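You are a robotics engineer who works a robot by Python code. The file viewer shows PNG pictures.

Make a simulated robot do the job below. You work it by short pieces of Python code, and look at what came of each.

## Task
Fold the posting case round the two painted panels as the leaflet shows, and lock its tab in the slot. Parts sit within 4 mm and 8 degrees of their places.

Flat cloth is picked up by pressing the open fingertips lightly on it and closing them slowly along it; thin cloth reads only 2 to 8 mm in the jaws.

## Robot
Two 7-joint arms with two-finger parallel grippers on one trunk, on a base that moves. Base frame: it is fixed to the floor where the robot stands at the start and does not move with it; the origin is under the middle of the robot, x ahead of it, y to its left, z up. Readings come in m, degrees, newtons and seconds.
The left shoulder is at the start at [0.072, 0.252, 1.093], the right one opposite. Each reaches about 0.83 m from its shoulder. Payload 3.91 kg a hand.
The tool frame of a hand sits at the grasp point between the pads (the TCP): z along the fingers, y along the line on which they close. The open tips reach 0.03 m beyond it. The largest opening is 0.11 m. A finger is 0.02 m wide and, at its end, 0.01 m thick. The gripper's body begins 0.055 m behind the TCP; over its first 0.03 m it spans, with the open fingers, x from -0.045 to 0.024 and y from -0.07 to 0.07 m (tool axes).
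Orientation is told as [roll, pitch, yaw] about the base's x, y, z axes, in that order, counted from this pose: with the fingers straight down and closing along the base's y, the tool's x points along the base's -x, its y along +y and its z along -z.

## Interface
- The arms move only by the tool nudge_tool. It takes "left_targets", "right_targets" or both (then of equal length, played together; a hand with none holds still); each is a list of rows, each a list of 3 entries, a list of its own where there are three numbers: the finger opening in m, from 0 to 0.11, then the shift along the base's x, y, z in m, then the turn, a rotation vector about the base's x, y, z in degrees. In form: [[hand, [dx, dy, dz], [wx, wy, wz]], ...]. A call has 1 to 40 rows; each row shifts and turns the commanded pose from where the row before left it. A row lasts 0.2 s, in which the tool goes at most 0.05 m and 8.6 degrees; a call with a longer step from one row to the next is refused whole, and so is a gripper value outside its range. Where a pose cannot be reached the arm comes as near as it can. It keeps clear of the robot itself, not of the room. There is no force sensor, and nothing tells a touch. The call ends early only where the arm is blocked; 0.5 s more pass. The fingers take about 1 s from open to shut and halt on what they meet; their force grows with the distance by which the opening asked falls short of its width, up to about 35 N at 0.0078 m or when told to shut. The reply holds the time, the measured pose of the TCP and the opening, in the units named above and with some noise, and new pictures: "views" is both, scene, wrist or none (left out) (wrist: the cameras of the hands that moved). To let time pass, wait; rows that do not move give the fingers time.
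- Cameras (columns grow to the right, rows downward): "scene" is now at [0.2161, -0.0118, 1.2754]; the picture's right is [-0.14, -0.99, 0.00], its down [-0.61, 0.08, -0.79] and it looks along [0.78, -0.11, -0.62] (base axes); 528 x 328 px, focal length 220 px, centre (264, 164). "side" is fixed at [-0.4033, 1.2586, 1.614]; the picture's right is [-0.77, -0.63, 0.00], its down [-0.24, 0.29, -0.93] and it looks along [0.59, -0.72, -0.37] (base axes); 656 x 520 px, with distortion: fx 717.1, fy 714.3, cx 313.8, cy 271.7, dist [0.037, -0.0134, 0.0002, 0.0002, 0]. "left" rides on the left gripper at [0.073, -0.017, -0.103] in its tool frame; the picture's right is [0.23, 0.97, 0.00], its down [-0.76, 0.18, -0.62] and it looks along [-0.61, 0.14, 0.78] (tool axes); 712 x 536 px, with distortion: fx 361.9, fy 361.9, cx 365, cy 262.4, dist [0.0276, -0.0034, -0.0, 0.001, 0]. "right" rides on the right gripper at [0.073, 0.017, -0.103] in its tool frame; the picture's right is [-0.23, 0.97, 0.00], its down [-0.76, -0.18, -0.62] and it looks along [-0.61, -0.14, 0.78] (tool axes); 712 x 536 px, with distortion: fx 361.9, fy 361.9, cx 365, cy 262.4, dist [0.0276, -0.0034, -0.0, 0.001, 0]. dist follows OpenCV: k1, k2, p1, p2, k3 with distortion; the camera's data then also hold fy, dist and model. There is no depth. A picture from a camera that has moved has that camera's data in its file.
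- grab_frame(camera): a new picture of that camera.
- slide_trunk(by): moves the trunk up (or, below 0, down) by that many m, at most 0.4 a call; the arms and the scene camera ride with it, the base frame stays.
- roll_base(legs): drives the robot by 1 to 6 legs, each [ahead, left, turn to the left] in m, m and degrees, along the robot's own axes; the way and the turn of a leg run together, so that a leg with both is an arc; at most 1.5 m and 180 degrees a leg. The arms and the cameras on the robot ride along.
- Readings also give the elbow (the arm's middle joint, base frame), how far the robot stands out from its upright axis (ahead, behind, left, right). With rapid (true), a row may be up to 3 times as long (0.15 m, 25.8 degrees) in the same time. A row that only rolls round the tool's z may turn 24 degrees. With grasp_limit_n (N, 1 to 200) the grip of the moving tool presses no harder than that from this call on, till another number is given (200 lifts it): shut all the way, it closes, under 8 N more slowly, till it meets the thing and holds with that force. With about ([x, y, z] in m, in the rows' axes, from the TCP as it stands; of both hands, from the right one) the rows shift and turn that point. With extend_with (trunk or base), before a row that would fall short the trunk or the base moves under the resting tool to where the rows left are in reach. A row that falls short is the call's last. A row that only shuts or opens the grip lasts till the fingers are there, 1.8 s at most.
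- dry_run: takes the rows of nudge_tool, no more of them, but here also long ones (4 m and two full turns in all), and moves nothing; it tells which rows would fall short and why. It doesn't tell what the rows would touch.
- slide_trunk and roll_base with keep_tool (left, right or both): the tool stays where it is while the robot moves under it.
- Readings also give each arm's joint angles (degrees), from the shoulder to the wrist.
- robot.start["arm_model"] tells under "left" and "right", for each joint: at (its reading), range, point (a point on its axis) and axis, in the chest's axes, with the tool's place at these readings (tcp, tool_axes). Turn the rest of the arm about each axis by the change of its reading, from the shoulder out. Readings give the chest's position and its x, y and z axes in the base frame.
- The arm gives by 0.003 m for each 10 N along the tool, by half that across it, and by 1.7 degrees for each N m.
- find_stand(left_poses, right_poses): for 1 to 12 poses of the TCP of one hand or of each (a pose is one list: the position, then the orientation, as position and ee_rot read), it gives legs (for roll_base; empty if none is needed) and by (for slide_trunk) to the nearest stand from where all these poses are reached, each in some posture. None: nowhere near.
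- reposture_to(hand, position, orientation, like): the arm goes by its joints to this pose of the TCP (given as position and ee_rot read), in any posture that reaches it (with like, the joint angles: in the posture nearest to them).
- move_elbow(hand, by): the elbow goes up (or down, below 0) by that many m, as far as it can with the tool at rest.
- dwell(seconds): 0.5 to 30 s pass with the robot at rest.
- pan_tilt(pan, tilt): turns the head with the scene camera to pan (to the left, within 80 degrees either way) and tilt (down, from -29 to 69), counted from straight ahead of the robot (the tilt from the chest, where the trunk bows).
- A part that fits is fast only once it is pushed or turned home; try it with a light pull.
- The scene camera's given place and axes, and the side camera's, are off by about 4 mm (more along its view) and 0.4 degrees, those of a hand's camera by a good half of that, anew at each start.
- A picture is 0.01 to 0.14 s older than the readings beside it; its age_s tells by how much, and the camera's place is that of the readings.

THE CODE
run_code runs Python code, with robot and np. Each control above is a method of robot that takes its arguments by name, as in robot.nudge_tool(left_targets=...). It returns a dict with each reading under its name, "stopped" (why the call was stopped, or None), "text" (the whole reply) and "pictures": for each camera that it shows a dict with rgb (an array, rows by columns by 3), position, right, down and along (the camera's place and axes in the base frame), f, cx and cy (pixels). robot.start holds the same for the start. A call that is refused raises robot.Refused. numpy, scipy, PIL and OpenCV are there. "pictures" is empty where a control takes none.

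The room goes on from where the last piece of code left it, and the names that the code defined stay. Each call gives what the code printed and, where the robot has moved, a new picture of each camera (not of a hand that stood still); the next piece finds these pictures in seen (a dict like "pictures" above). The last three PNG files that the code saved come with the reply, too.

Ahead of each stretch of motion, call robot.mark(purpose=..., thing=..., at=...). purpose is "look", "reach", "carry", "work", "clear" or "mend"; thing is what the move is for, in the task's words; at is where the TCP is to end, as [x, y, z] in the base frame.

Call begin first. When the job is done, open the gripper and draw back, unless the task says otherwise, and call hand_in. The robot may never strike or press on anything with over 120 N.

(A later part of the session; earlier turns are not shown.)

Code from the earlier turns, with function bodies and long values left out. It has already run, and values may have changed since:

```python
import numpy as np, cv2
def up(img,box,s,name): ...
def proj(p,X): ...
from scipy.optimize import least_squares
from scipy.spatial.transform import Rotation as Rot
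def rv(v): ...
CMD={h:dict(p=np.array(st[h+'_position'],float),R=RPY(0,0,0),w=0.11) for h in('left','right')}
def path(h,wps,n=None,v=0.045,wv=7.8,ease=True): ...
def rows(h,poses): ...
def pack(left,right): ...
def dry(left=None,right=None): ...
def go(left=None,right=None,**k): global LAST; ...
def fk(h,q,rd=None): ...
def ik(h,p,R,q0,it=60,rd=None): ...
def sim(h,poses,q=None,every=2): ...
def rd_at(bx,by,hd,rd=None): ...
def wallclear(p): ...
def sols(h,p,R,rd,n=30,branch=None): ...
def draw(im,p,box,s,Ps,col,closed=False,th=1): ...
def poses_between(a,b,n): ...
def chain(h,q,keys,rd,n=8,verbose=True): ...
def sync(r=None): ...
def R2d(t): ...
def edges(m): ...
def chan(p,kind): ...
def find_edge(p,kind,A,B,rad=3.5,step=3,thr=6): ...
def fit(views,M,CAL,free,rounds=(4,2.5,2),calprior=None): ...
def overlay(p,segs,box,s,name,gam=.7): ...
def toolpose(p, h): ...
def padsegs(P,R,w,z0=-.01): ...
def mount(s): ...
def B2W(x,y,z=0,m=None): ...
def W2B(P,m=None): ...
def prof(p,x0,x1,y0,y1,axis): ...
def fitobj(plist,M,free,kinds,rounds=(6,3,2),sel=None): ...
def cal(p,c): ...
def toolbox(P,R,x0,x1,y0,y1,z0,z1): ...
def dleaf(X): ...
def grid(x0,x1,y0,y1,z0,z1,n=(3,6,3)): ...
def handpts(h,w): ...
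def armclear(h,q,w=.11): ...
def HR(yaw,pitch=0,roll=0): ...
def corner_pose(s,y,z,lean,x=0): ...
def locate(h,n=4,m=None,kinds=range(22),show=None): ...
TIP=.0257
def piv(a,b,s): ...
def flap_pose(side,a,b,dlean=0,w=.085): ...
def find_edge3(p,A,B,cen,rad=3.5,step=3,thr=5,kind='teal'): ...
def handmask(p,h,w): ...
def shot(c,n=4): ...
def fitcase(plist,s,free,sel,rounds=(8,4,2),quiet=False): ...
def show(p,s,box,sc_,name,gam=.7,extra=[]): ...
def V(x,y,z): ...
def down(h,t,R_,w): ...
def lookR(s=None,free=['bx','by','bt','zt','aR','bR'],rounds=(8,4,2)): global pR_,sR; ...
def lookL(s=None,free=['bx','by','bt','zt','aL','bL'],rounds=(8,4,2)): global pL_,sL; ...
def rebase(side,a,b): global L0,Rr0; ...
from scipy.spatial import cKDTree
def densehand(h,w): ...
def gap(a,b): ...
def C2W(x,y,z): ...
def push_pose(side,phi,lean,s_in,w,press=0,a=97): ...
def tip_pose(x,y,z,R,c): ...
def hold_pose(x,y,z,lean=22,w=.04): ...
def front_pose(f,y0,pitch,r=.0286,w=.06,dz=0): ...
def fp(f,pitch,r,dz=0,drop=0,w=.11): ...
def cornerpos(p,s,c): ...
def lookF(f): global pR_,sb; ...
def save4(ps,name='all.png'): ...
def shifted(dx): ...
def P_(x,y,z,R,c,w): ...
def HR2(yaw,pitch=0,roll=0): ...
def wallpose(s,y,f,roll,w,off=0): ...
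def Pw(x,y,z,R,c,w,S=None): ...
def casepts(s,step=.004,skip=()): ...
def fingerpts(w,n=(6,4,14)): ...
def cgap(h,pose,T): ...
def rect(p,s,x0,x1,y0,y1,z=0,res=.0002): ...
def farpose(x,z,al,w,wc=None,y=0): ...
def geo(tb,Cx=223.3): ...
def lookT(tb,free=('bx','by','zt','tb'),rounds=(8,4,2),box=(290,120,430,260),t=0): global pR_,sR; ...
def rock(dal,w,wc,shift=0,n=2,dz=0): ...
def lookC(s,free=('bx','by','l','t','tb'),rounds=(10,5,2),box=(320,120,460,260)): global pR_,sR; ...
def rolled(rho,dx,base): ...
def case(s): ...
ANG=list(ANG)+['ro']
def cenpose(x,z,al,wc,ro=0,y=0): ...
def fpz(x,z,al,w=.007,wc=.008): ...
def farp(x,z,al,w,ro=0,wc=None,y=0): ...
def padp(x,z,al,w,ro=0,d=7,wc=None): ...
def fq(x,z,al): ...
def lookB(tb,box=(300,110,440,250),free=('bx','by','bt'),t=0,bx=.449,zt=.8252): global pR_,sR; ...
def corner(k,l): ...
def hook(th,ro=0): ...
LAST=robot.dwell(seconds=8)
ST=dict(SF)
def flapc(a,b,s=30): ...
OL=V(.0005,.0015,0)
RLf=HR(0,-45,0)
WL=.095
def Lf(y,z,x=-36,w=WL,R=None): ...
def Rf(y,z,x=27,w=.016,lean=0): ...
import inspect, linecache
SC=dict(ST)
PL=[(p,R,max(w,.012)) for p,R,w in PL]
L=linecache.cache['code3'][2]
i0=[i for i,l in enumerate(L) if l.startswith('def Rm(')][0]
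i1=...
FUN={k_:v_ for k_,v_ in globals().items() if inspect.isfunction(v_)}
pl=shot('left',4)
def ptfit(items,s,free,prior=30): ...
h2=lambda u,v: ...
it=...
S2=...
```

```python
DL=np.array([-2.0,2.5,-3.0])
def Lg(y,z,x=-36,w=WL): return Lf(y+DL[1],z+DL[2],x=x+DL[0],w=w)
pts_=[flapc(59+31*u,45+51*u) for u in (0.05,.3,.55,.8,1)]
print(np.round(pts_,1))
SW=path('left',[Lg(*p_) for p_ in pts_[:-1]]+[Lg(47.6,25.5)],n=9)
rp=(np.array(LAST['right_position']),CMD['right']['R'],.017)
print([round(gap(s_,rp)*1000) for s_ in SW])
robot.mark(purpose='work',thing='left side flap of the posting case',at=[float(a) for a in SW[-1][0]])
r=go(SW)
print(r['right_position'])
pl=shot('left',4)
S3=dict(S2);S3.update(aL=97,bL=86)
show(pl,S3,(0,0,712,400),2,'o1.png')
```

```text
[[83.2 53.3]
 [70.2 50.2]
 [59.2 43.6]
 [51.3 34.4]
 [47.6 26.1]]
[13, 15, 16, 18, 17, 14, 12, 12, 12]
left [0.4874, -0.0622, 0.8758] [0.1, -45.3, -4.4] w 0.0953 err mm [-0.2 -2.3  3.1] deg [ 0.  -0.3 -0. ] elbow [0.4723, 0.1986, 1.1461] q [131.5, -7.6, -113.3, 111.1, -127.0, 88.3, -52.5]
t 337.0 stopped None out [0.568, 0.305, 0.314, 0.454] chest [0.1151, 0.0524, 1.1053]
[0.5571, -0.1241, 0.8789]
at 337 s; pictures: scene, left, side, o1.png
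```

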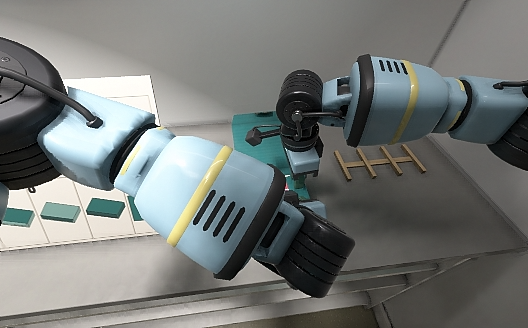

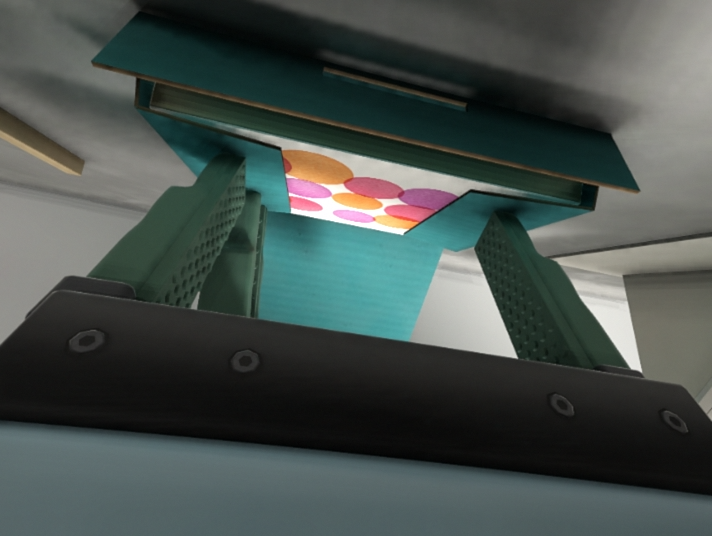

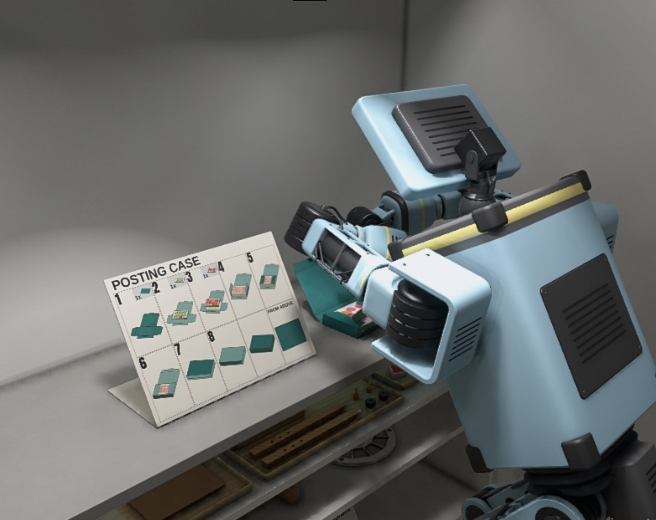

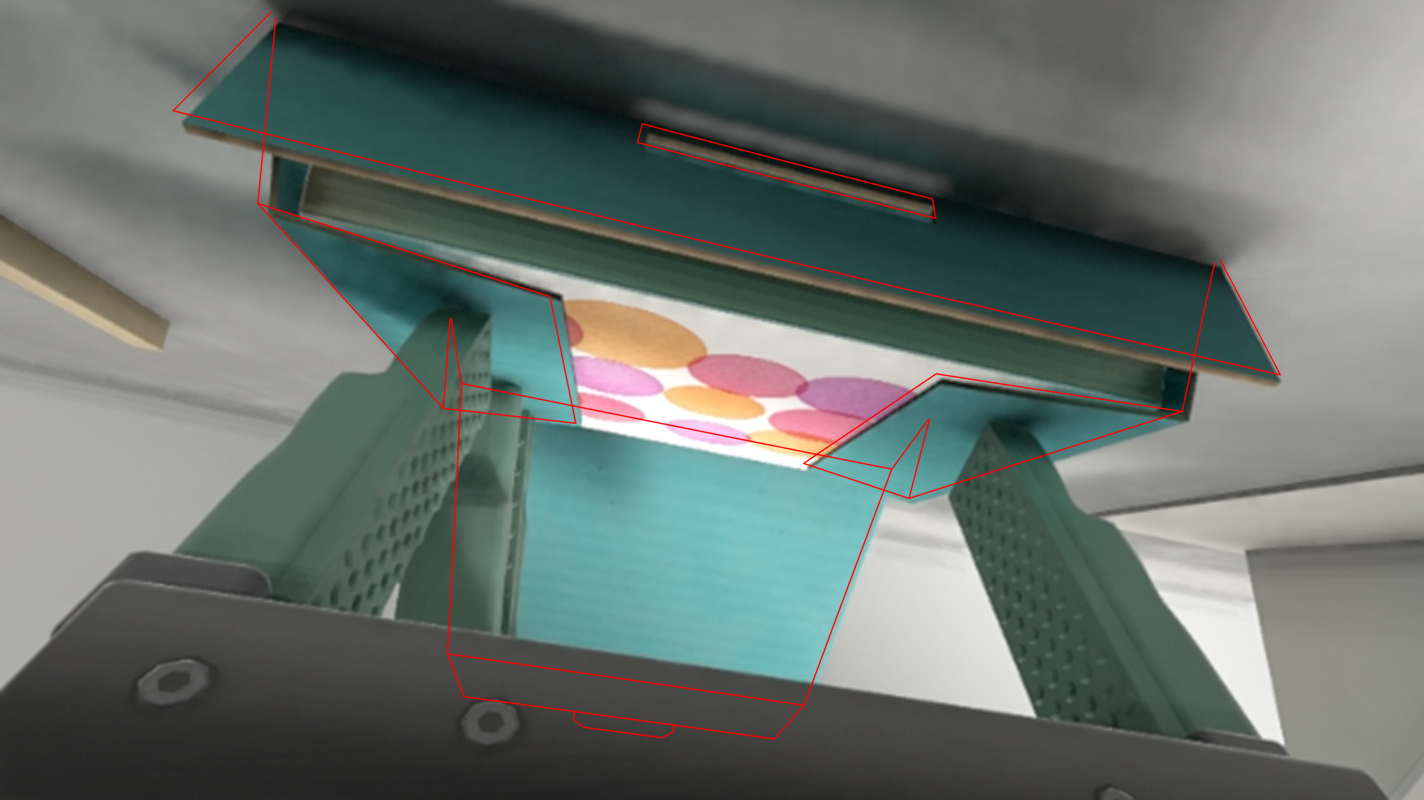

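```python
it=[(pl,'flapR',2,h2(561,296)),(pl,'flapR',1,h2(581,424)),(pl,'front',2,h2(1279,383)),(pl,'front',1,h2(184,129)),(pl,'flapL',0,h2(1183,414)),(pl,'flapL',1,h2(941,378)),(pl,'flapL',2,h2(807,466)),(pl,'flapL',3,h2(910,500)),(pl,'flapR',3,h2(275,207)),(pl,'front',0,h2(282,26)),(pl,'front',3,h2(1219,268))]
S3=ptfit(it,S3,['bx','by','bt','zt','aL','bL','f','aR','bR'])
show(pl,S3,(0,0,712,400),2,'o1.png')
print(cornerpos(pl,S3,[.01,WL/2,TIP]),cornerpos(pl,S3,[.01,-WL/2,TIP]))
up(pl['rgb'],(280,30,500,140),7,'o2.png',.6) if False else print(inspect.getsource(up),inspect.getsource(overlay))
```

```text
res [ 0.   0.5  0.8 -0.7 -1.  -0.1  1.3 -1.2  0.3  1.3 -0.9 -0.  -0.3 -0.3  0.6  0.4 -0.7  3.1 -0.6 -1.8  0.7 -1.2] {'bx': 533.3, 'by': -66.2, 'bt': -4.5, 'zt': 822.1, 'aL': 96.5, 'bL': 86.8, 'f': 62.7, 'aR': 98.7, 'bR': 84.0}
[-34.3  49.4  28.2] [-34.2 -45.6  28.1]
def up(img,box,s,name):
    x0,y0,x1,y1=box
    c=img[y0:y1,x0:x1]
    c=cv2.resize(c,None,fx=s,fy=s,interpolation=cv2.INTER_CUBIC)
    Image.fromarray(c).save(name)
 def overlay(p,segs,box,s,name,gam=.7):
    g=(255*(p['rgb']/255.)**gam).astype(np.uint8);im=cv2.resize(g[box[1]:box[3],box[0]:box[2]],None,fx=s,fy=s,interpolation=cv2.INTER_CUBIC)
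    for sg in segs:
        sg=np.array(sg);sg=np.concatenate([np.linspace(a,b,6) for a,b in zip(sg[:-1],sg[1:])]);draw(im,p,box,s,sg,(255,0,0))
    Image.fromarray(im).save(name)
at 337 s; pictures: o1.png
```

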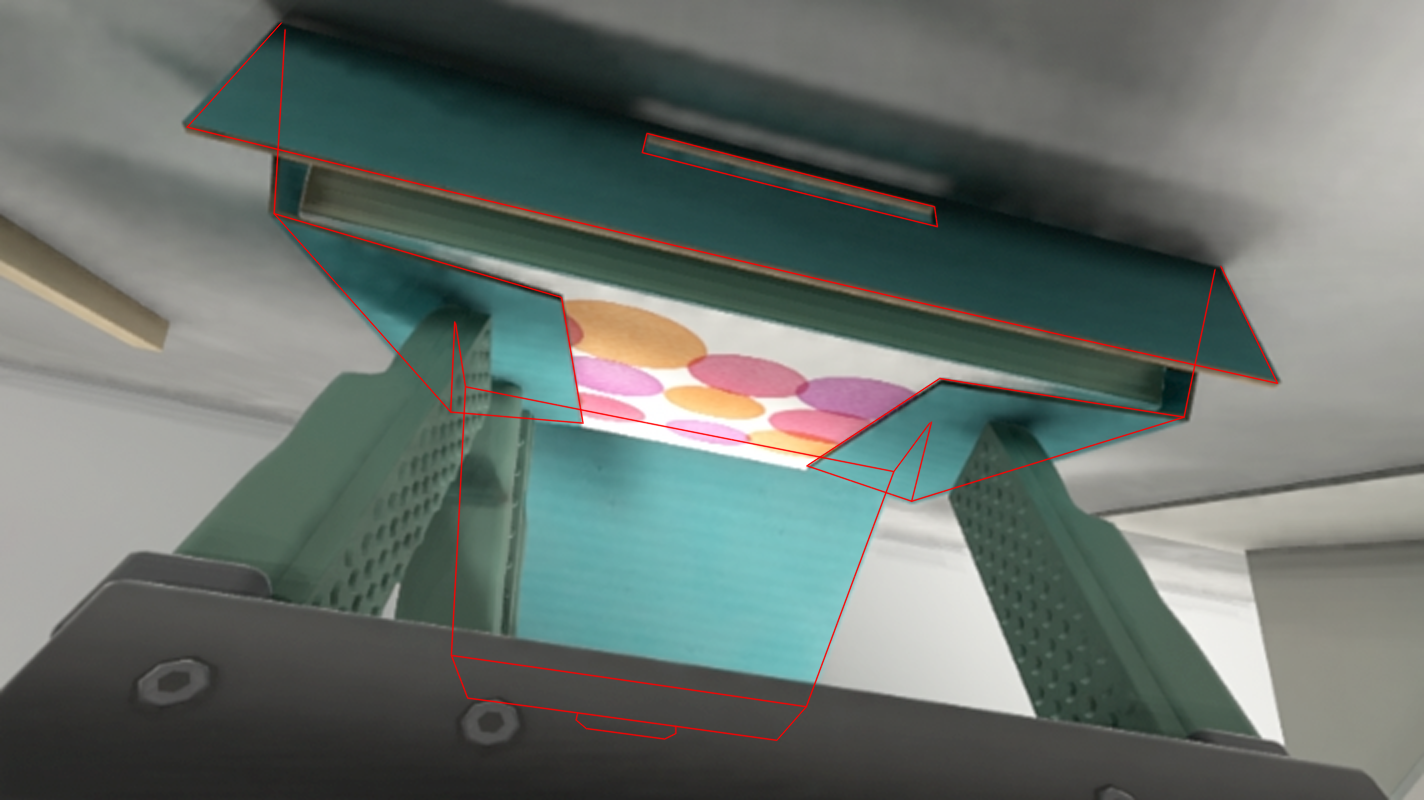

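```python
OFr=V(.0012,0,0)
def lidst(th,base=None):
    s=dict(base or SC2);k=min(30+(th-55)/2,92);s.update(k=k,l=th-k,t=13*max(th-55,0)/125);return s
SC2=dict(ST);SC2.update(aL=96.5,bL=86.8,aR=98.7,bR=84,f=63,k=30,l=25)
def lidpt(th,s,off=0,k=None,t=None):
    k=min(30+(th-55)/2,92) if k is None else k;t=13*max(th-55,0)/125 if t is None else t
    u=lambda a:np.array([np.cos(np.radians(a)),np.sin(np.radians(a))])
    P=np.array([58.7,0])+30*u(k)+min(s,119.6)*u(th)+max(s-119.6,0)*u(th+t);a=th+(t if s>119.6 else 0)
    return P+off*u(a-90)
YC=-33
def nearp(x,z,w,al=0,y=None):
    y=YC if y is None else y
    R=HR(270,-al,0);return (tip_pose(x/1e3,y/1e3,z/1e3,R,[0,-(w/2+.006),TIP-.004])+OFr,R,w)
wpsA=[nearp(22,75,.008,0,-48),nearp(70,135,.002,0,-43),nearp(135,156,0,0,-38),nearp(172,148,0,0,-34),nearp(176,124,0,0)]
PA=path('right',wpsA,v=.04)
T2=cKDTree(casepts(SC2));lp=(np.array(LAST['left_position']),CMD['left']['R'],.095)
q=LAST['right_joint angles']
for i,s_ in enumerate(PA):
    q,e=ik('right',s_[0],s_[1],q)
    print(i,(W2B(s_[0]+s_[1]@[0,0,TIP],ST)*1000).round(0),'w%.3f'%s_[2],'case %.1f'%(cgap('right',s_,T2)*1000),'L %.0f'%(gap(lp,s_)*1000),q.round(0),'%.4f'%e,fk('right',q)[2][3].round(2))
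PB=[]
for th,s_,w_ in [(60,0,0),(70,0,.01),(81,0,.022),(92,131,.034),(103,131,.044),(113,131,.045),(122,131,.045),(128,131,.045)]:
    if s_==0:
        E=lidpt(th,142.3,1.2);P=E+[4.3,-9.5]
    else: P=lidpt(th,s_,5.2)
    PB.append(nearp(P[0],P[1],w_));q,e=ik('right',PB[-1][0],PB[-1][1],q)
    Tl=cKDTree(casepts(lidst(th),skip=('panel','flapL','flapR','wallL','wallR','front')))
    print(th,P.round(1),'L-R %.0f'%(gap(lp,PB[-1])*1000),'L-lid %.0f'%(cgap('left',lp,Tl)*1000),'R-lid %.1f'%(cgap('right',PB[-1],Tl)*1000),q.round(0))
print([round(np.linalg.norm(r_[1])*1000) for r_ in rows('right',PA+PB)])
dry(None,PA+PB)
```

```text
0 [ 29. -53.  46.] w0.013 case 18.7 L 14 [122.  30. -93.  99. -90.  90. -23.] 0.0000 [ 0.39 -0.37  1.1 ]
1 [ 36. -47.  81.] w0.007 case 53.8 L 43 [124.  30. -90.  97. -87.  91. -25.] 0.0000 [ 0.39 -0.37  1.11]
2 [ 58. -45. 114.] w0.004 case 65.7 L 82 [127.  28. -89.  91. -84.  94. -28.] 0.0000 [ 0.4  -0.36  1.13]
3 [ 87. -42. 136.] w0.002 case 58.1 L 118 [128.  24. -88.  81. -83.  96. -34.] 0.0000 [ 0.41 -0.34  1.14]
4 [124. -39. 150.] w0.001 case 29.3 L 153 [129.  19. -88.  69. -84.  97. -41.] 0.0000 [ 0.42 -0.31  1.15]
5 [164. -36. 150.] w0.000 case 16.2 L 184 [129.  11. -89.  52. -85.  98. -50.] 0.0000 [ 0.43 -0.27  1.15]
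6 [182. -33. 136.] w0.000 case 6.6 L 191 [128.   7. -90.  43. -86.  96. -55.] 0.0001 [ 0.44 -0.24  1.14]
7 [183. -33. 120.] w0.000 case 6.4 L 185 [126.   7. -90.  43. -86.  95. -55.] 0.0000 [ 0.44 -0.24  1.13]
60 [160.3 129.4] L-R 174 L-lid 91 R-lid 2.0 [127.  11. -90.  51. -86.  95. -51.]
70 [136.  142.3] L-R 164 L-lid 91 R-lid 2.1 [128.  14. -89.  59. -85.  96. -46.]
81 [107.3 151.5] L-R 153 L-lid 91 R-lid 2.2 [129.  18. -88.  68. -84.  97. -41.]
92 [ 78.4 153.9] L-R 131 L-lid 91 R-lid 1.9 [129.  21. -88.  75. -83.  97. -36.]
103 [ 50.9 153.3] L-R 104 L-lid 91 R-lid 1.6 [129.  23. -87.  82. -82.  97. -32.]
113 [ 26.4 148.3] L-R 79 L-lid 69 R-lid 0.9 [129.  26. -87.  89. -82.  97. -28.]
122 [  5.6 140.4] L-R 57 L-lid 45 R-lid 1.0 [129.  28. -87.  95. -82.  96. -24.]
128 [ -7.5 133.4] L-R 43 L-lid 31 R-lid 1.4 [128.  29. -88.  98. -82.  95. -22.]
[22, 36, 40, 36, 39, 41, 23, 16, 17, 23, 24, 23, 23, 24, 22, 15]
every row is in reach
at 337 s; pictures: scene, side
```

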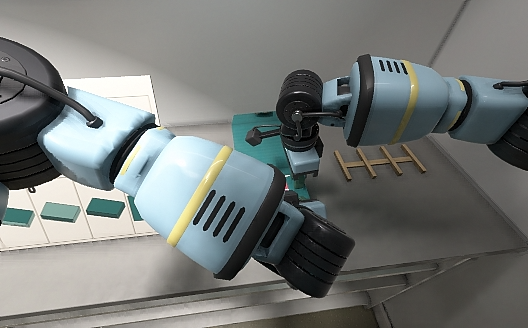

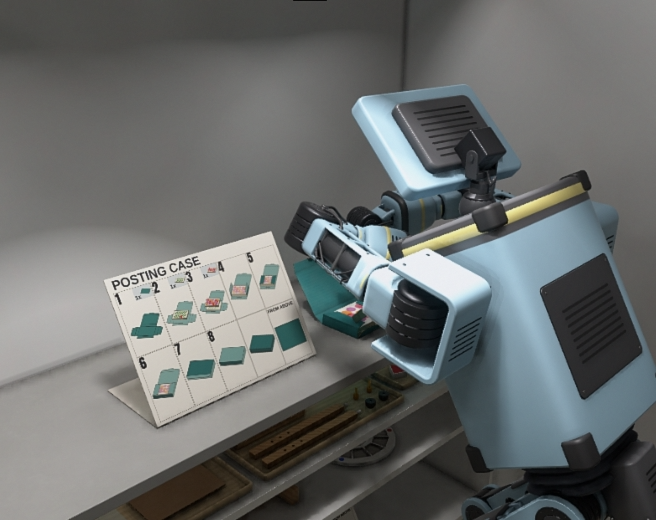

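```python
wpsA=[nearp(22,75,.008,0,-48),nearp(70,135,.002,0,-43),nearp(135,156,0,0,-38),nearp(174,149,0,0,-34),nearp(179,124,0,0)]
PA=path('right',wpsA,v=.04)
Lh=[Lg(46.6,24.8)]
robot.mark(purpose='reach',thing='lid of the posting case',at=[float(a) for a in PA[-1][0]])
r=go(Lh,PA)
pr=shot('right',4);pl=shot('left',4)
show(pr,SC2,(0,0,712,536),2,'o1.png');show(pl,S3,(0,0,712,400),2,'o2.png')
```

```text
left [0.4864, -0.0646, 0.8758] [-0.2, -45.5, -4.3] w 0.0948 err mm [-1.2 -3.7  3.8] deg [-0.2 -0.5 -0.1] elbow [0.4705, 0.1961, 1.1464] q [131.4, -8.0, -113.2, 110.9, -127.2, 88.4, -52.3]
right [0.7172, -0.1137, 0.9733] [-0.2, -0.4, -94.5] w 0.0006 err mm [-1.3  1.9  2.6] deg [-0.4  0.2 -0.2] elbow [0.4365, -0.2388, 1.1315] q [126.3, 5.8, -88.9, 40.9, -87.6, 96.1, -55.9]
t 339.0 stopped None out [0.726, 0.304, 0.314, 0.324] chest [0.1153, 0.052, 1.1052]
at 339 s; pictures: scene, right, side, o1.png, o2.png
```

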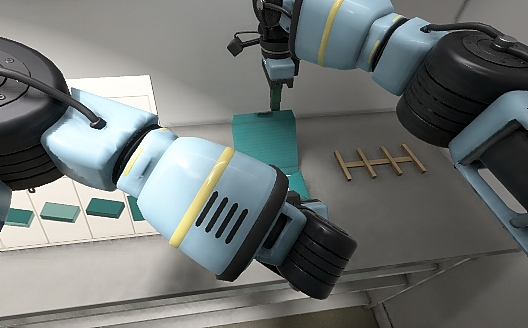

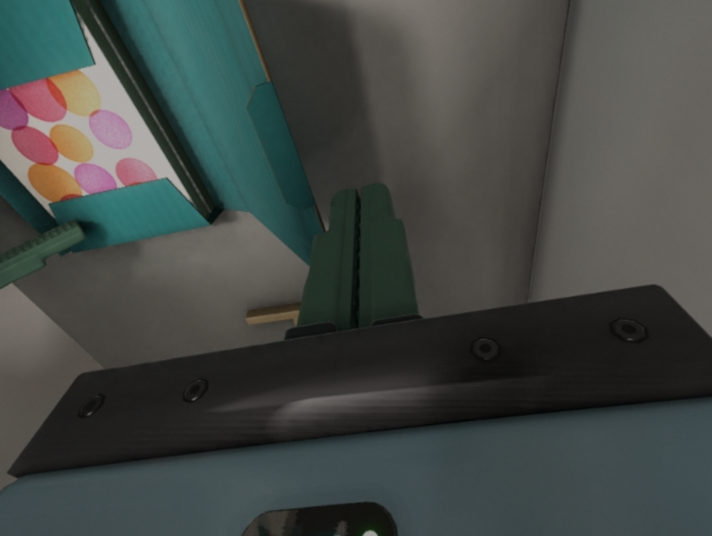

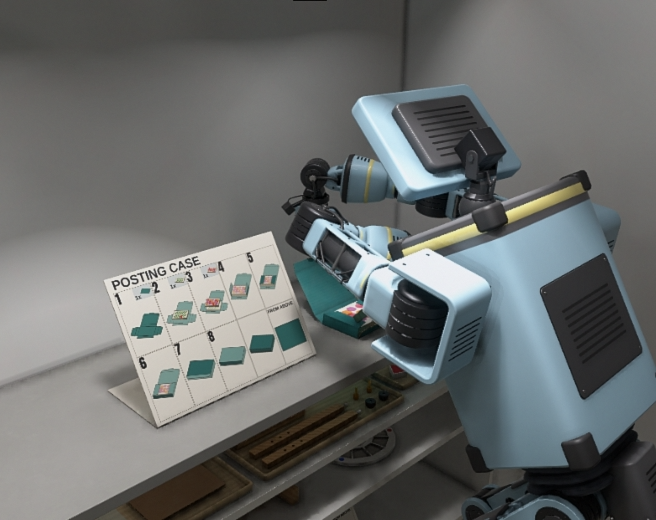

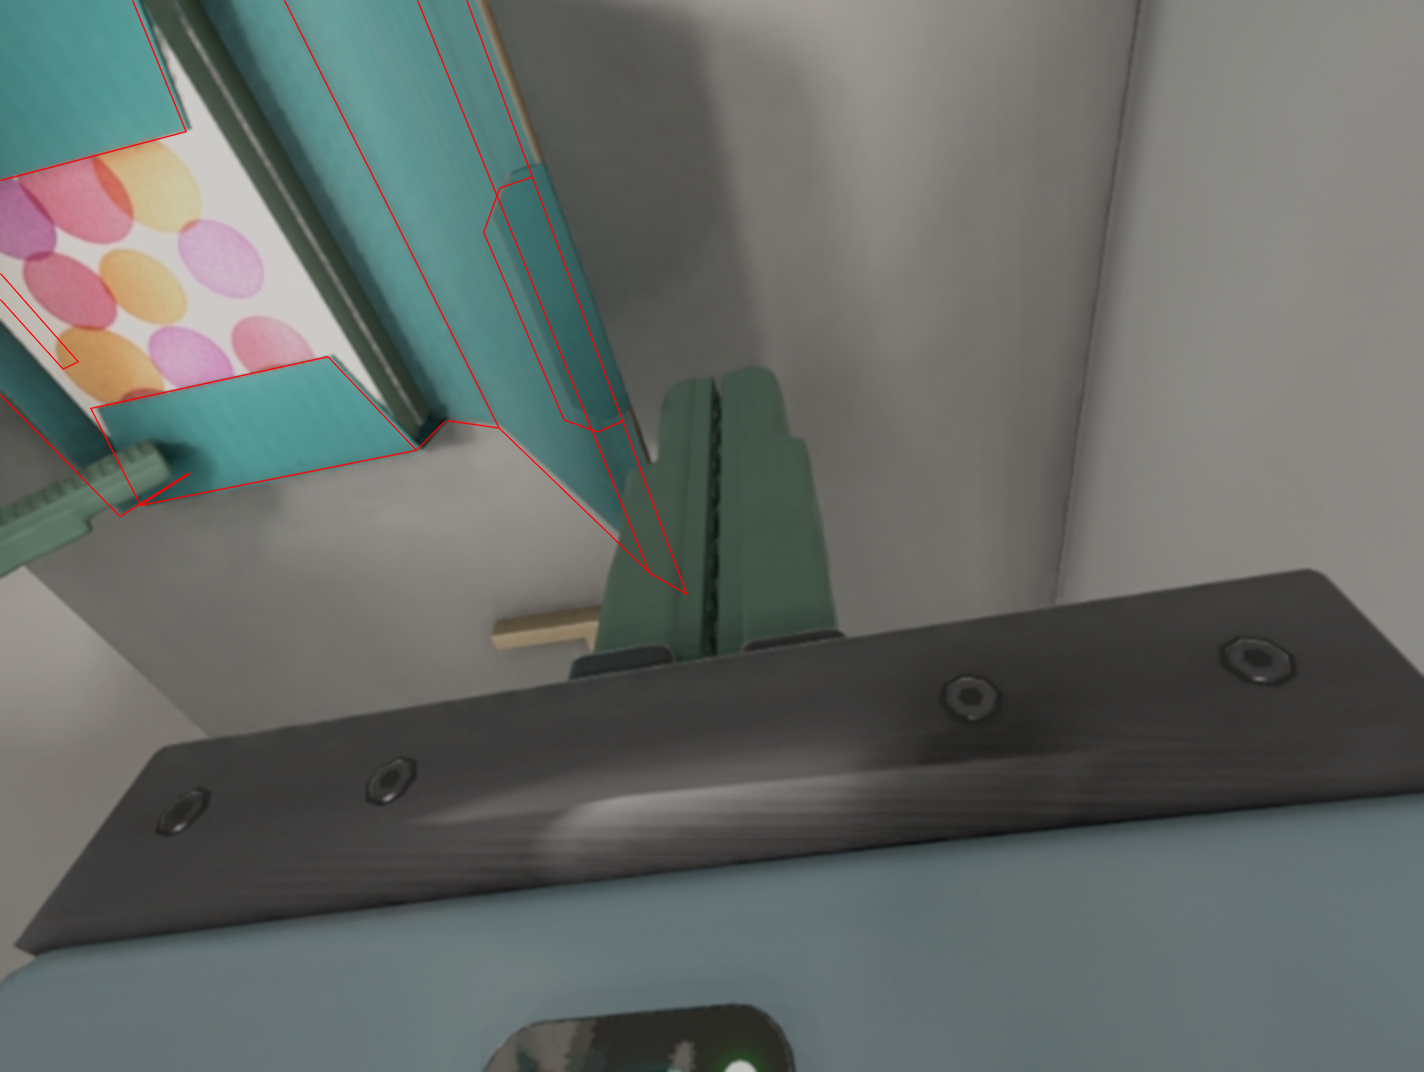

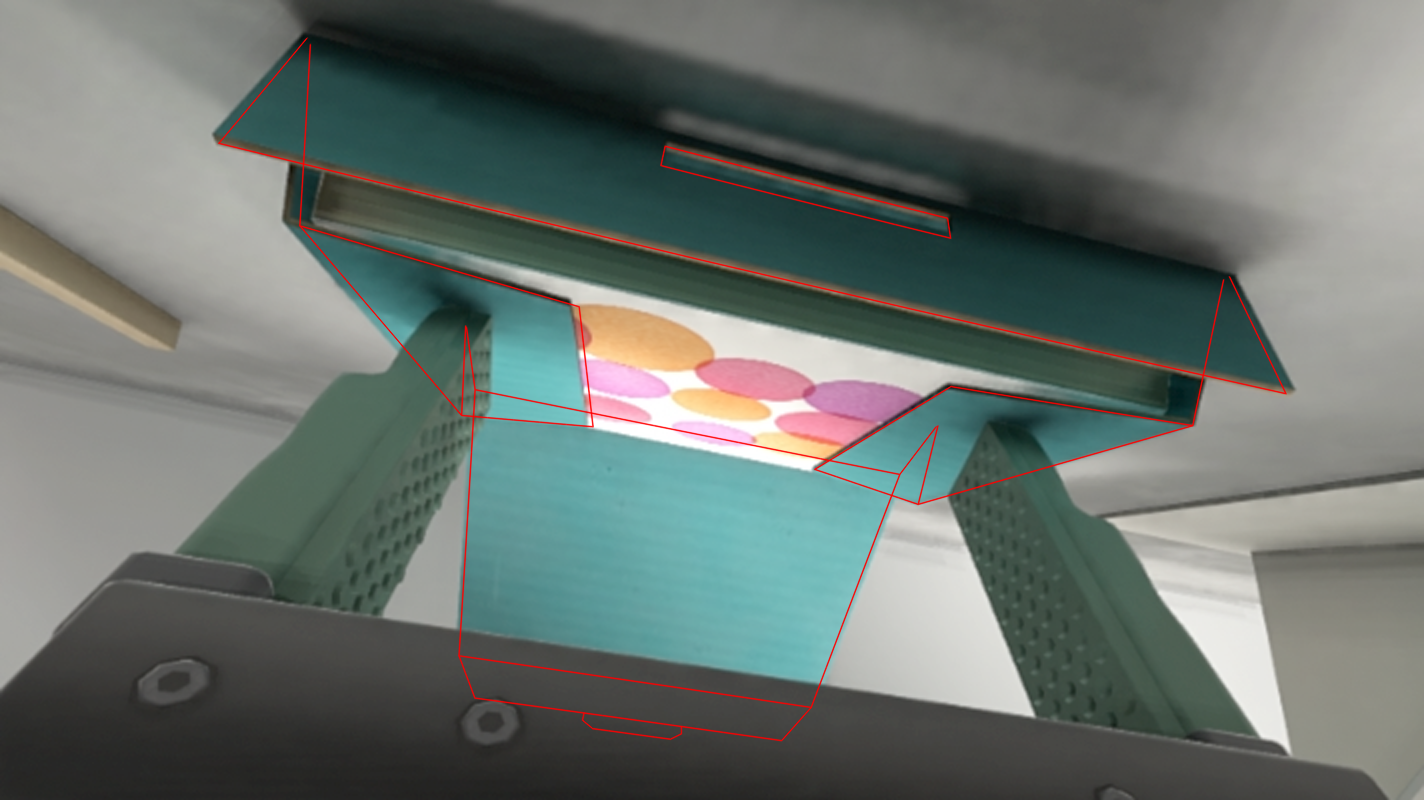

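```python
PB=[]
for th,s_,w_ in [(57,0,0),(65,0,.004),(74,0,.014),(83,0,.024),(93,130,.034),(103,130,.043),(113,130,.045),(122,130,.045),(128,130,.045),(130,130,.045)]:
    if s_==0:
        E=lidpt(th,142.3,1.2);P=E+[5,-11]
    else: P=lidpt(th,s_,5.2)
    PB.append(nearp(P[0],P[1],w_))
print([round(np.linalg.norm(r_[1])*1000) for r_ in rows('right',PB)])
robot.mark(purpose='work',thing='lid of the posting case',at=[float(a) for a in PB[-1][0]])
r=go(None,PB)
print(r['left_position'])
pr=shot('right',4);pl=shot('left',4)
S4=lidst(130)
show(pr,S4,(0,0,712,536),2,'o1.png');show(pl,lidst(130,S3),(0,0,712,400),2,'o2.png')
```

```text
[11, 20, 20, 20, 22, 20, 24, 22, 15, 5]
right [0.5504, -0.1005, 0.9774] [0.2, -0.2, -94.5] w 0.0452 err mm [-1.2  1.5  0.5] deg [-0.2 -0.2 -0.2] elbow [0.3954, -0.3655, 1.1363] q [128.1, 29.0, -87.5, 99.6, -82.4, 95.1, -20.2]
t 341.6 stopped None out [0.558, 0.305, 0.314, 0.45] chest [0.1145, 0.0513, 1.1028]
[0.4864, -0.0645, 0.8758]
at 342 s; pictures: scene, right, side, o1.png, o2.png
```

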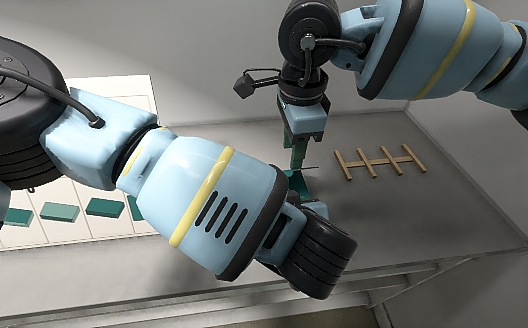

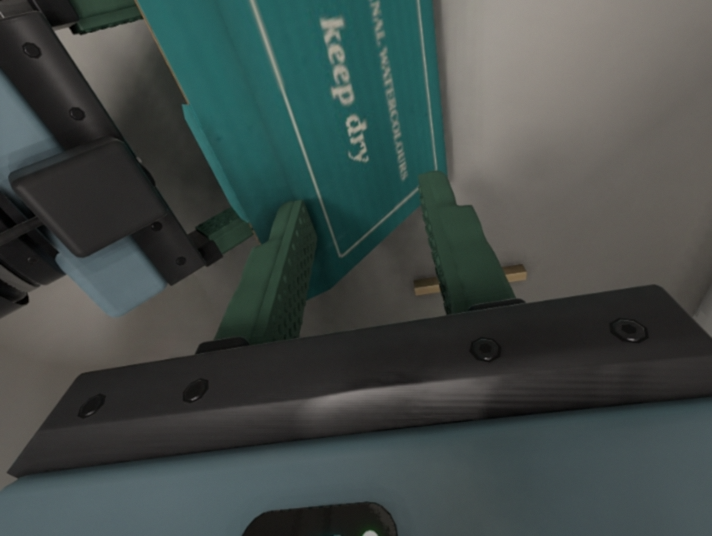

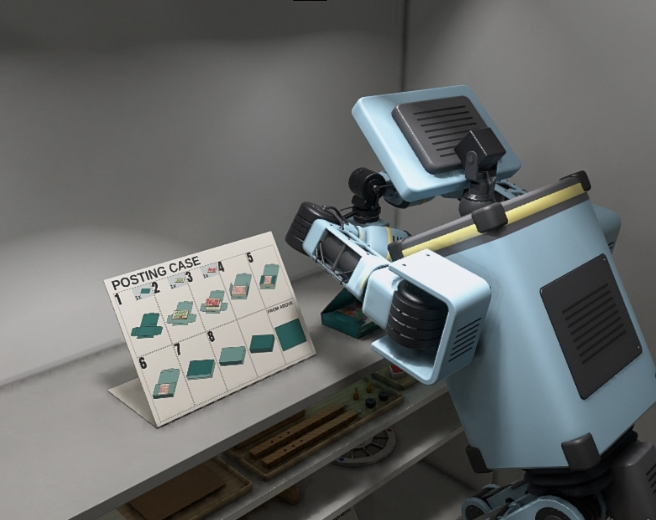

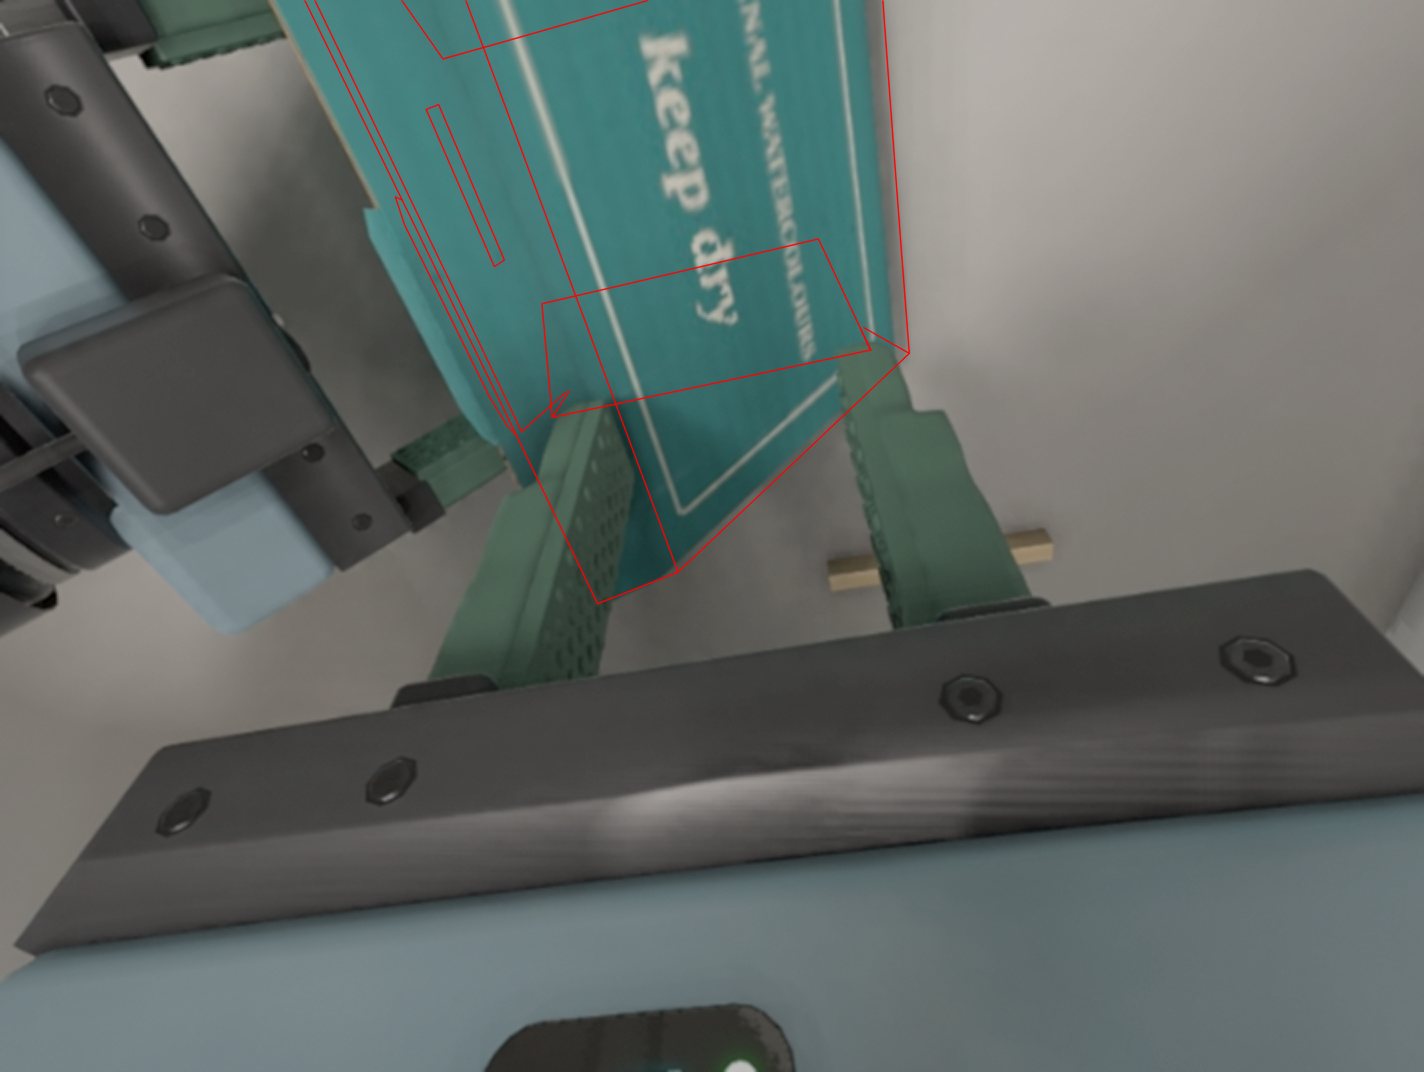

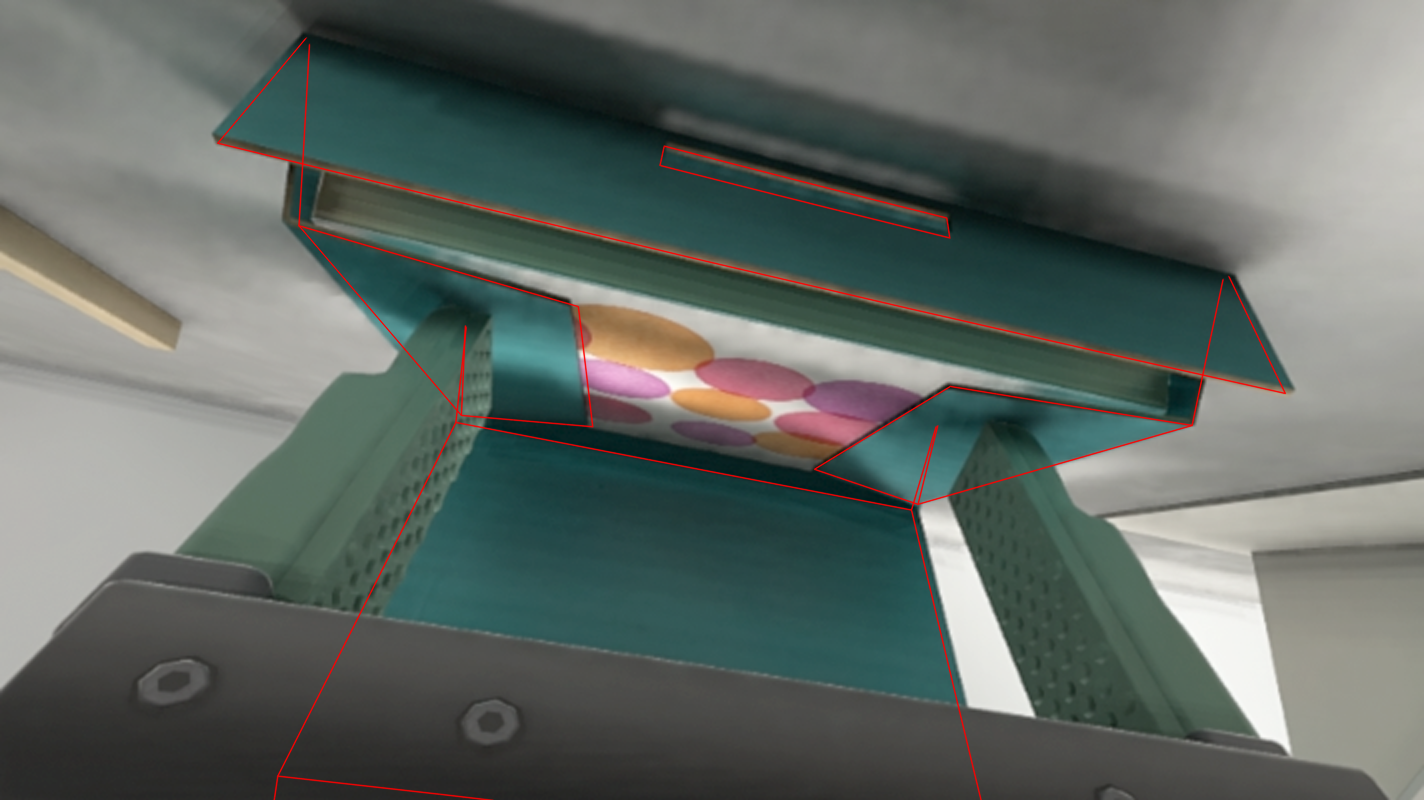

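```python
S5=dict(S4);S5.update(k=76,l=54,t=6)
it=[(pr,'tab2',5,h2(497,446)),(pr,'tab2',0,h2(378,207)),(pr,'lid',2,h2(670,571))]
S5=ptfit(it,S5,['k','l','t','by'],prior=8)
S5=fitcase([pr],S5,['k','l','t','by','bt'],dict(lid=[2],back=[1],tuck=[1,2]),rounds=(7,4,3))
show(pr,S5,(100,0,500,330),3.5,'o1.png',gam=.55)
print('near inner',cornerpos(pr,S5,[0,-.0225,TIP]),'round c',cornerpos(pr,S5,[0,-.0285,TIP-.004]))
th=S5['k']+S5['l']
for s_ in (119.6,125,130,135,142.3): print(s_,lidpt(th,s_,5.2,S5['k'],S5['t']).round(1))
print({k:v for k,v in r.items() if k not in('text','pictures')})
```

```text
res [ 0.8 -2.2  0.8 -0.2 -2.3  3.3] {'k': 74.6, 'l': 55.2, 't': 8.6, 'by': -67.7}
n [137] rms 0.14 {'k': 77.2, 'l': 52.9, 't': -2.8, 'by': -67.8, 'bt': -4.6}
near inner [ -5.2 -32.3 126.6] round c [-11.2 -32.3 130.6]
119.6 [ -7.7 124.1]
125 [-10.8 128.2]
130 [-13.8 132.2]
135 [-16.9 136.2]
142.3 [-21.3 142. ]
{'stopped': None, 'time_s': 341.6, 'left_position': [0.4864, -0.0645, 0.8758], 'left_ee_rot': [-0.2, -45.5, -4.4], 'left_width': 0.0947, 'left_joint angles': [131.6, -8.0, -113.1, 111.0, -127.1, 88.5, -52.4], 'left_elbow': [0.4709, 0.1961, 1.1477], 'right_position': [0.5504, -0.1005, 0.9774], 'right_ee_rot': [0.2, -0.2, -94.5], 'right_width': 0.0452, 'right_joint angles': [128.1, 29.0, -87.5, 99.6, -82.4, 95.1, -20.2], 'right_elbow': [0.3954, -0.3655, 1.1363], "right joints allow a turn about the tool's z of": [190.0, -150.0], 'trunk travel left (down, up)': [-0.358, 0.156], 'robot x, y, heading': [0.0635, 0.0558, -5.7], 'stands out': [0.558, 0.305, 0.314, 0.45], 'chest position': [0.1145, 0.0513, 1.1028], 'chest axes': [[0.86, -0.0859, -0.5031], [0.0994, 0.9951, -0.0001], [0.5006, -0.0499, 0.8642]], 'head pan, tilt': [-7.9, 48.1]}
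at 342 s; pictures: o1.png
```

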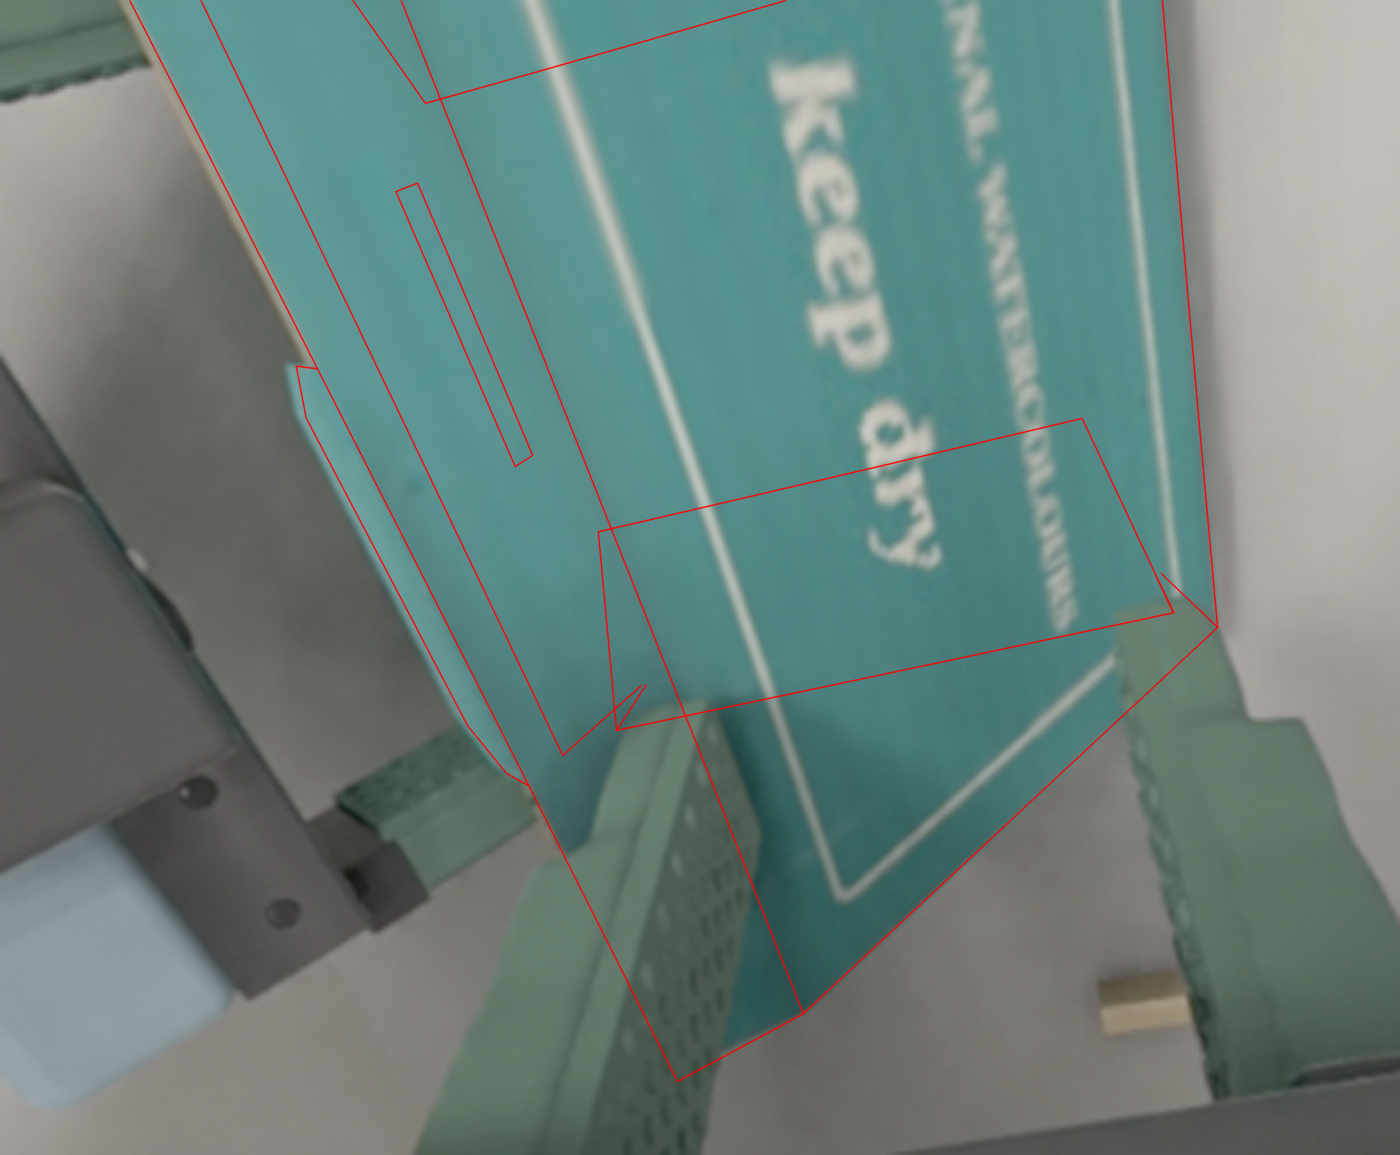

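```python
RC=rv([0,0,-45])@HR(0,-35,0)
OLc=V(-.0012,.002,-.002)     # left hand's offset as last seen by its own camera
def Lc(f,s=17,back=0,yo=-.003,dz=0):
    a=np.radians(f);x=-58.7-s*np.cos(a)-1.2*np.sin(a);z=s*np.sin(a)-1.2*np.cos(a)
    d=back*np.array([-.707,.707])
    return (tip_pose((x+d[0])/1e3,(77.6+d[1])/1e3,(z+dz)/1e3,RC,[-.01,yo,TIP])+OL+OLc,RC,0.)
ths=[132.5,137,142,147,152,157.5,163,168.5,173,176.5,179,180.3,180.6]
PC=[];SS=[]
for th in ths:
    k_=min(76+(th-130)*.4,92);s_=127.5+7.2*(th-130)/50;t_=5*min(1,(180.6-th)/6)
    P=lidpt(th,s_,5.2,k_,t_);PC.append(nearp(P[0],P[1],.045))
    st=dict(SC2);st.update(k=k_,l=th-k_,t=t_+3);SS.append(st)
c0=CMD['left']
def Lo(dx,dy,dz,w,u=0):
    R=Rot.from_rotvec(Rot.from_matrix(RC@RLf.T).as_rotvec()*u).as_matrix()@RLf
    tipc=c0['p']+RLf@[0,0,TIP]+np.r_[R2d(ST['bt'])@[dx,dy],dz]/1e3
    return (tipc-R@[0,0,TIP],R,w)
PLo=[Lo(0,0,1,.095),Lo(-2,0,7,.095),Lo(-9,0,17,.095),Lo(-32,3,22,.093,.03),Lo(-58,14,20,.08,.12),Lo(-76,32,14,.062,.25),Lo(-84,52,8,.044,.4),Lo(-85,68,3,.026,.55),Lo(-81,79,-2,.01,.7),Lo(-74,86,-7,0,.83),Lo(-68,89,-11,0,.93),Lo(-63,90,-14,0,.99),Lc(63,back=14,dz=3)]
ql=LAST['left_joint angles'];qr=LAST['right_joint angles']
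for a_,b_,st in zip(PLo,PC,SS):
    ql,e1=ik('left',a_[0],a_[1],ql);qr,e2=ik('right',b_[0],b_[1],qr)
    Tl=cKDTree(casepts(st,skip=('panel','flapL','flapR','wallL','wallR','front')));Tf=cKDTree(casepts(st,skip=('panel','flapL','flapR','back','lid','tuck','tab2')))
    print((W2B(a_[0]+a_[1]@[0,0,TIP],ST)*1000).round(0),(W2B(b_[0]+b_[1]@[0,-.0225,TIP],ST)*1000).round(1),'LR %.0f lid %.0f wall %.0f'%(gap(a_,b_)*1000,cgap('left',a_,Tl)*1000,cgap('left',a_,Tf)*1000),'low %.0f'%(((densehand('left',a_[2])@a_[1].T+a_[0])[:,2].min()-.8238)*1000),[float(x) for x in armclear('left',ql,a_[2])],ql.round(0),qr.round(0))
print([(round(np.linalg.norm(r_[1])*1000),round(np.linalg.norm(r_[2]),1)) for r_ in rows('left',PLo)])
dry(PLo,PC)
```

```text
[-30.   3.  30.] [-10.7 -33.  122.8] LR 32 lid 17 wall 13 low 24 [0.139, 0.11, 0.124] [ 132.   -7. -113.  111. -127.   88.  -53.] [128.  30. -88. 101. -82.  95. -20.]
[-32.   3.  36.] [-19.6 -33.  116.6] LR 25 lid 14 wall 13 low 30 [0.14, 0.113, 0.126] [ 132.   -7. -113.  112. -126.   89.  -53.] [127.  30. -88. 103. -83.  94. -18.]
[-39.   3.  46.] [-28.8 -33.  108.9] LR 18 lid 24 wall 17 low 40 [0.142, 0.118, 0.13] [ 133.   -7. -111.  113. -125.   90.  -52.] [127.  31. -88. 105. -83.  93. -17.]
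[-62.   6.  51.] [-37.3 -33.  100.4] LR 30 lid 29 wall 18 low 45 [0.144, 0.124, 0.133] [ 134.   -7. -110.  117. -124.   92.  -50.] [126.  32. -89. 108. -84.  93. -15.]
[-88.  17.  49.] [-45.1 -33.   91.1] LR 38 lid 32 wall 26 low 43 [0.147, 0.127, 0.134] [ 134.   -6. -110.  123. -125.   92.  -49.] [125.  32. -89. 110. -85.  92. -14.]
[-106.   35.   43.] [-52.8 -33.   80.3] LR 47 lid 35 wall 31 low 37 [0.144, 0.127, 0.134] [ 135.   -3. -112.  130. -128.   90.  -50.] [124.  33. -90. 112. -86.  91. -12.]
[-114.   55.   37.] [-59.3 -33.   68.7] LR 60 lid 33 wall 32 low 31 [0.136, 0.128, 0.135] [ 135.    1. -114.  136. -132.   86.  -54.] [123.  33. -91. 113. -87.  90. -11.]
[-115.   71.   32.] [-64.8 -33.   56.5] LR 70 lid 29 wall 32 low 26 [0.13, 0.129, 0.139] [ 137.    7. -117.  140. -136.   79.  -59.] [122.  33. -91. 114. -89.  89. -10.]
[-111.   82.   27.] [-67.8 -33.   46.2] LR 78 lid 25 wall 29 low 21 [0.114, 0.133, 0.145] [ 138.   12. -120.  141. -140.   71.  -67.] [121.  33. -92. 115. -90.  88. -10.]
[-104.   89.   22.] [-69.1 -33.   38.5] LR 80 lid 21 wall 25 low 17 [0.097, 0.138, 0.153] [ 139.   16. -123.  141. -141.   64.  -74.] [121.  33. -93. 115. -91.  88. -10.]
[-98.  92.  18.] [-69.7 -33.   33.2] LR 74 lid 18 wall 21 low 13 [0.085, 0.142, 0.159] [ 140.   19. -125.  140. -142.   57.  -79.] [120.  33. -93. 115. -92.  87.  -9.]
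[-93.  93.  15.] [-69.9 -33.   30.4] LR 70 lid 16 wall 19 low 10 [0.076, 0.144, 0.163] [ 141.   20. -126.  138. -141.   53.  -83.] [120.  33. -93. 115. -92.  87.  -9.]
[-82.  99.  10.] [-70.  -33.   29.8] LR 69 lid 19 wall 17 low 5 [0.062, 0.137, 0.164] [ 141.   21. -128.  137. -142.   50.  -85.] [120.  33. -93. 115. -92.  87.  -9.]
[(1, np.float64(0.0)), (6, np.float64(0.0)), (12, np.float64(0.0)), (24, np.float64(1.4)), (28, np.float64(4.1)), (27, np.float64(6.0)), (24, np.float64(6.9)), (18, np.float64(6.9)), (14, np.float64(6.9)), (13, np.float64(6.0)), (9, np.float64(4.6)), (7, np.float64(2.8)), (14, np.float64(0.5))]
every row is in reach
at 342 s; pictures: scene, side
```

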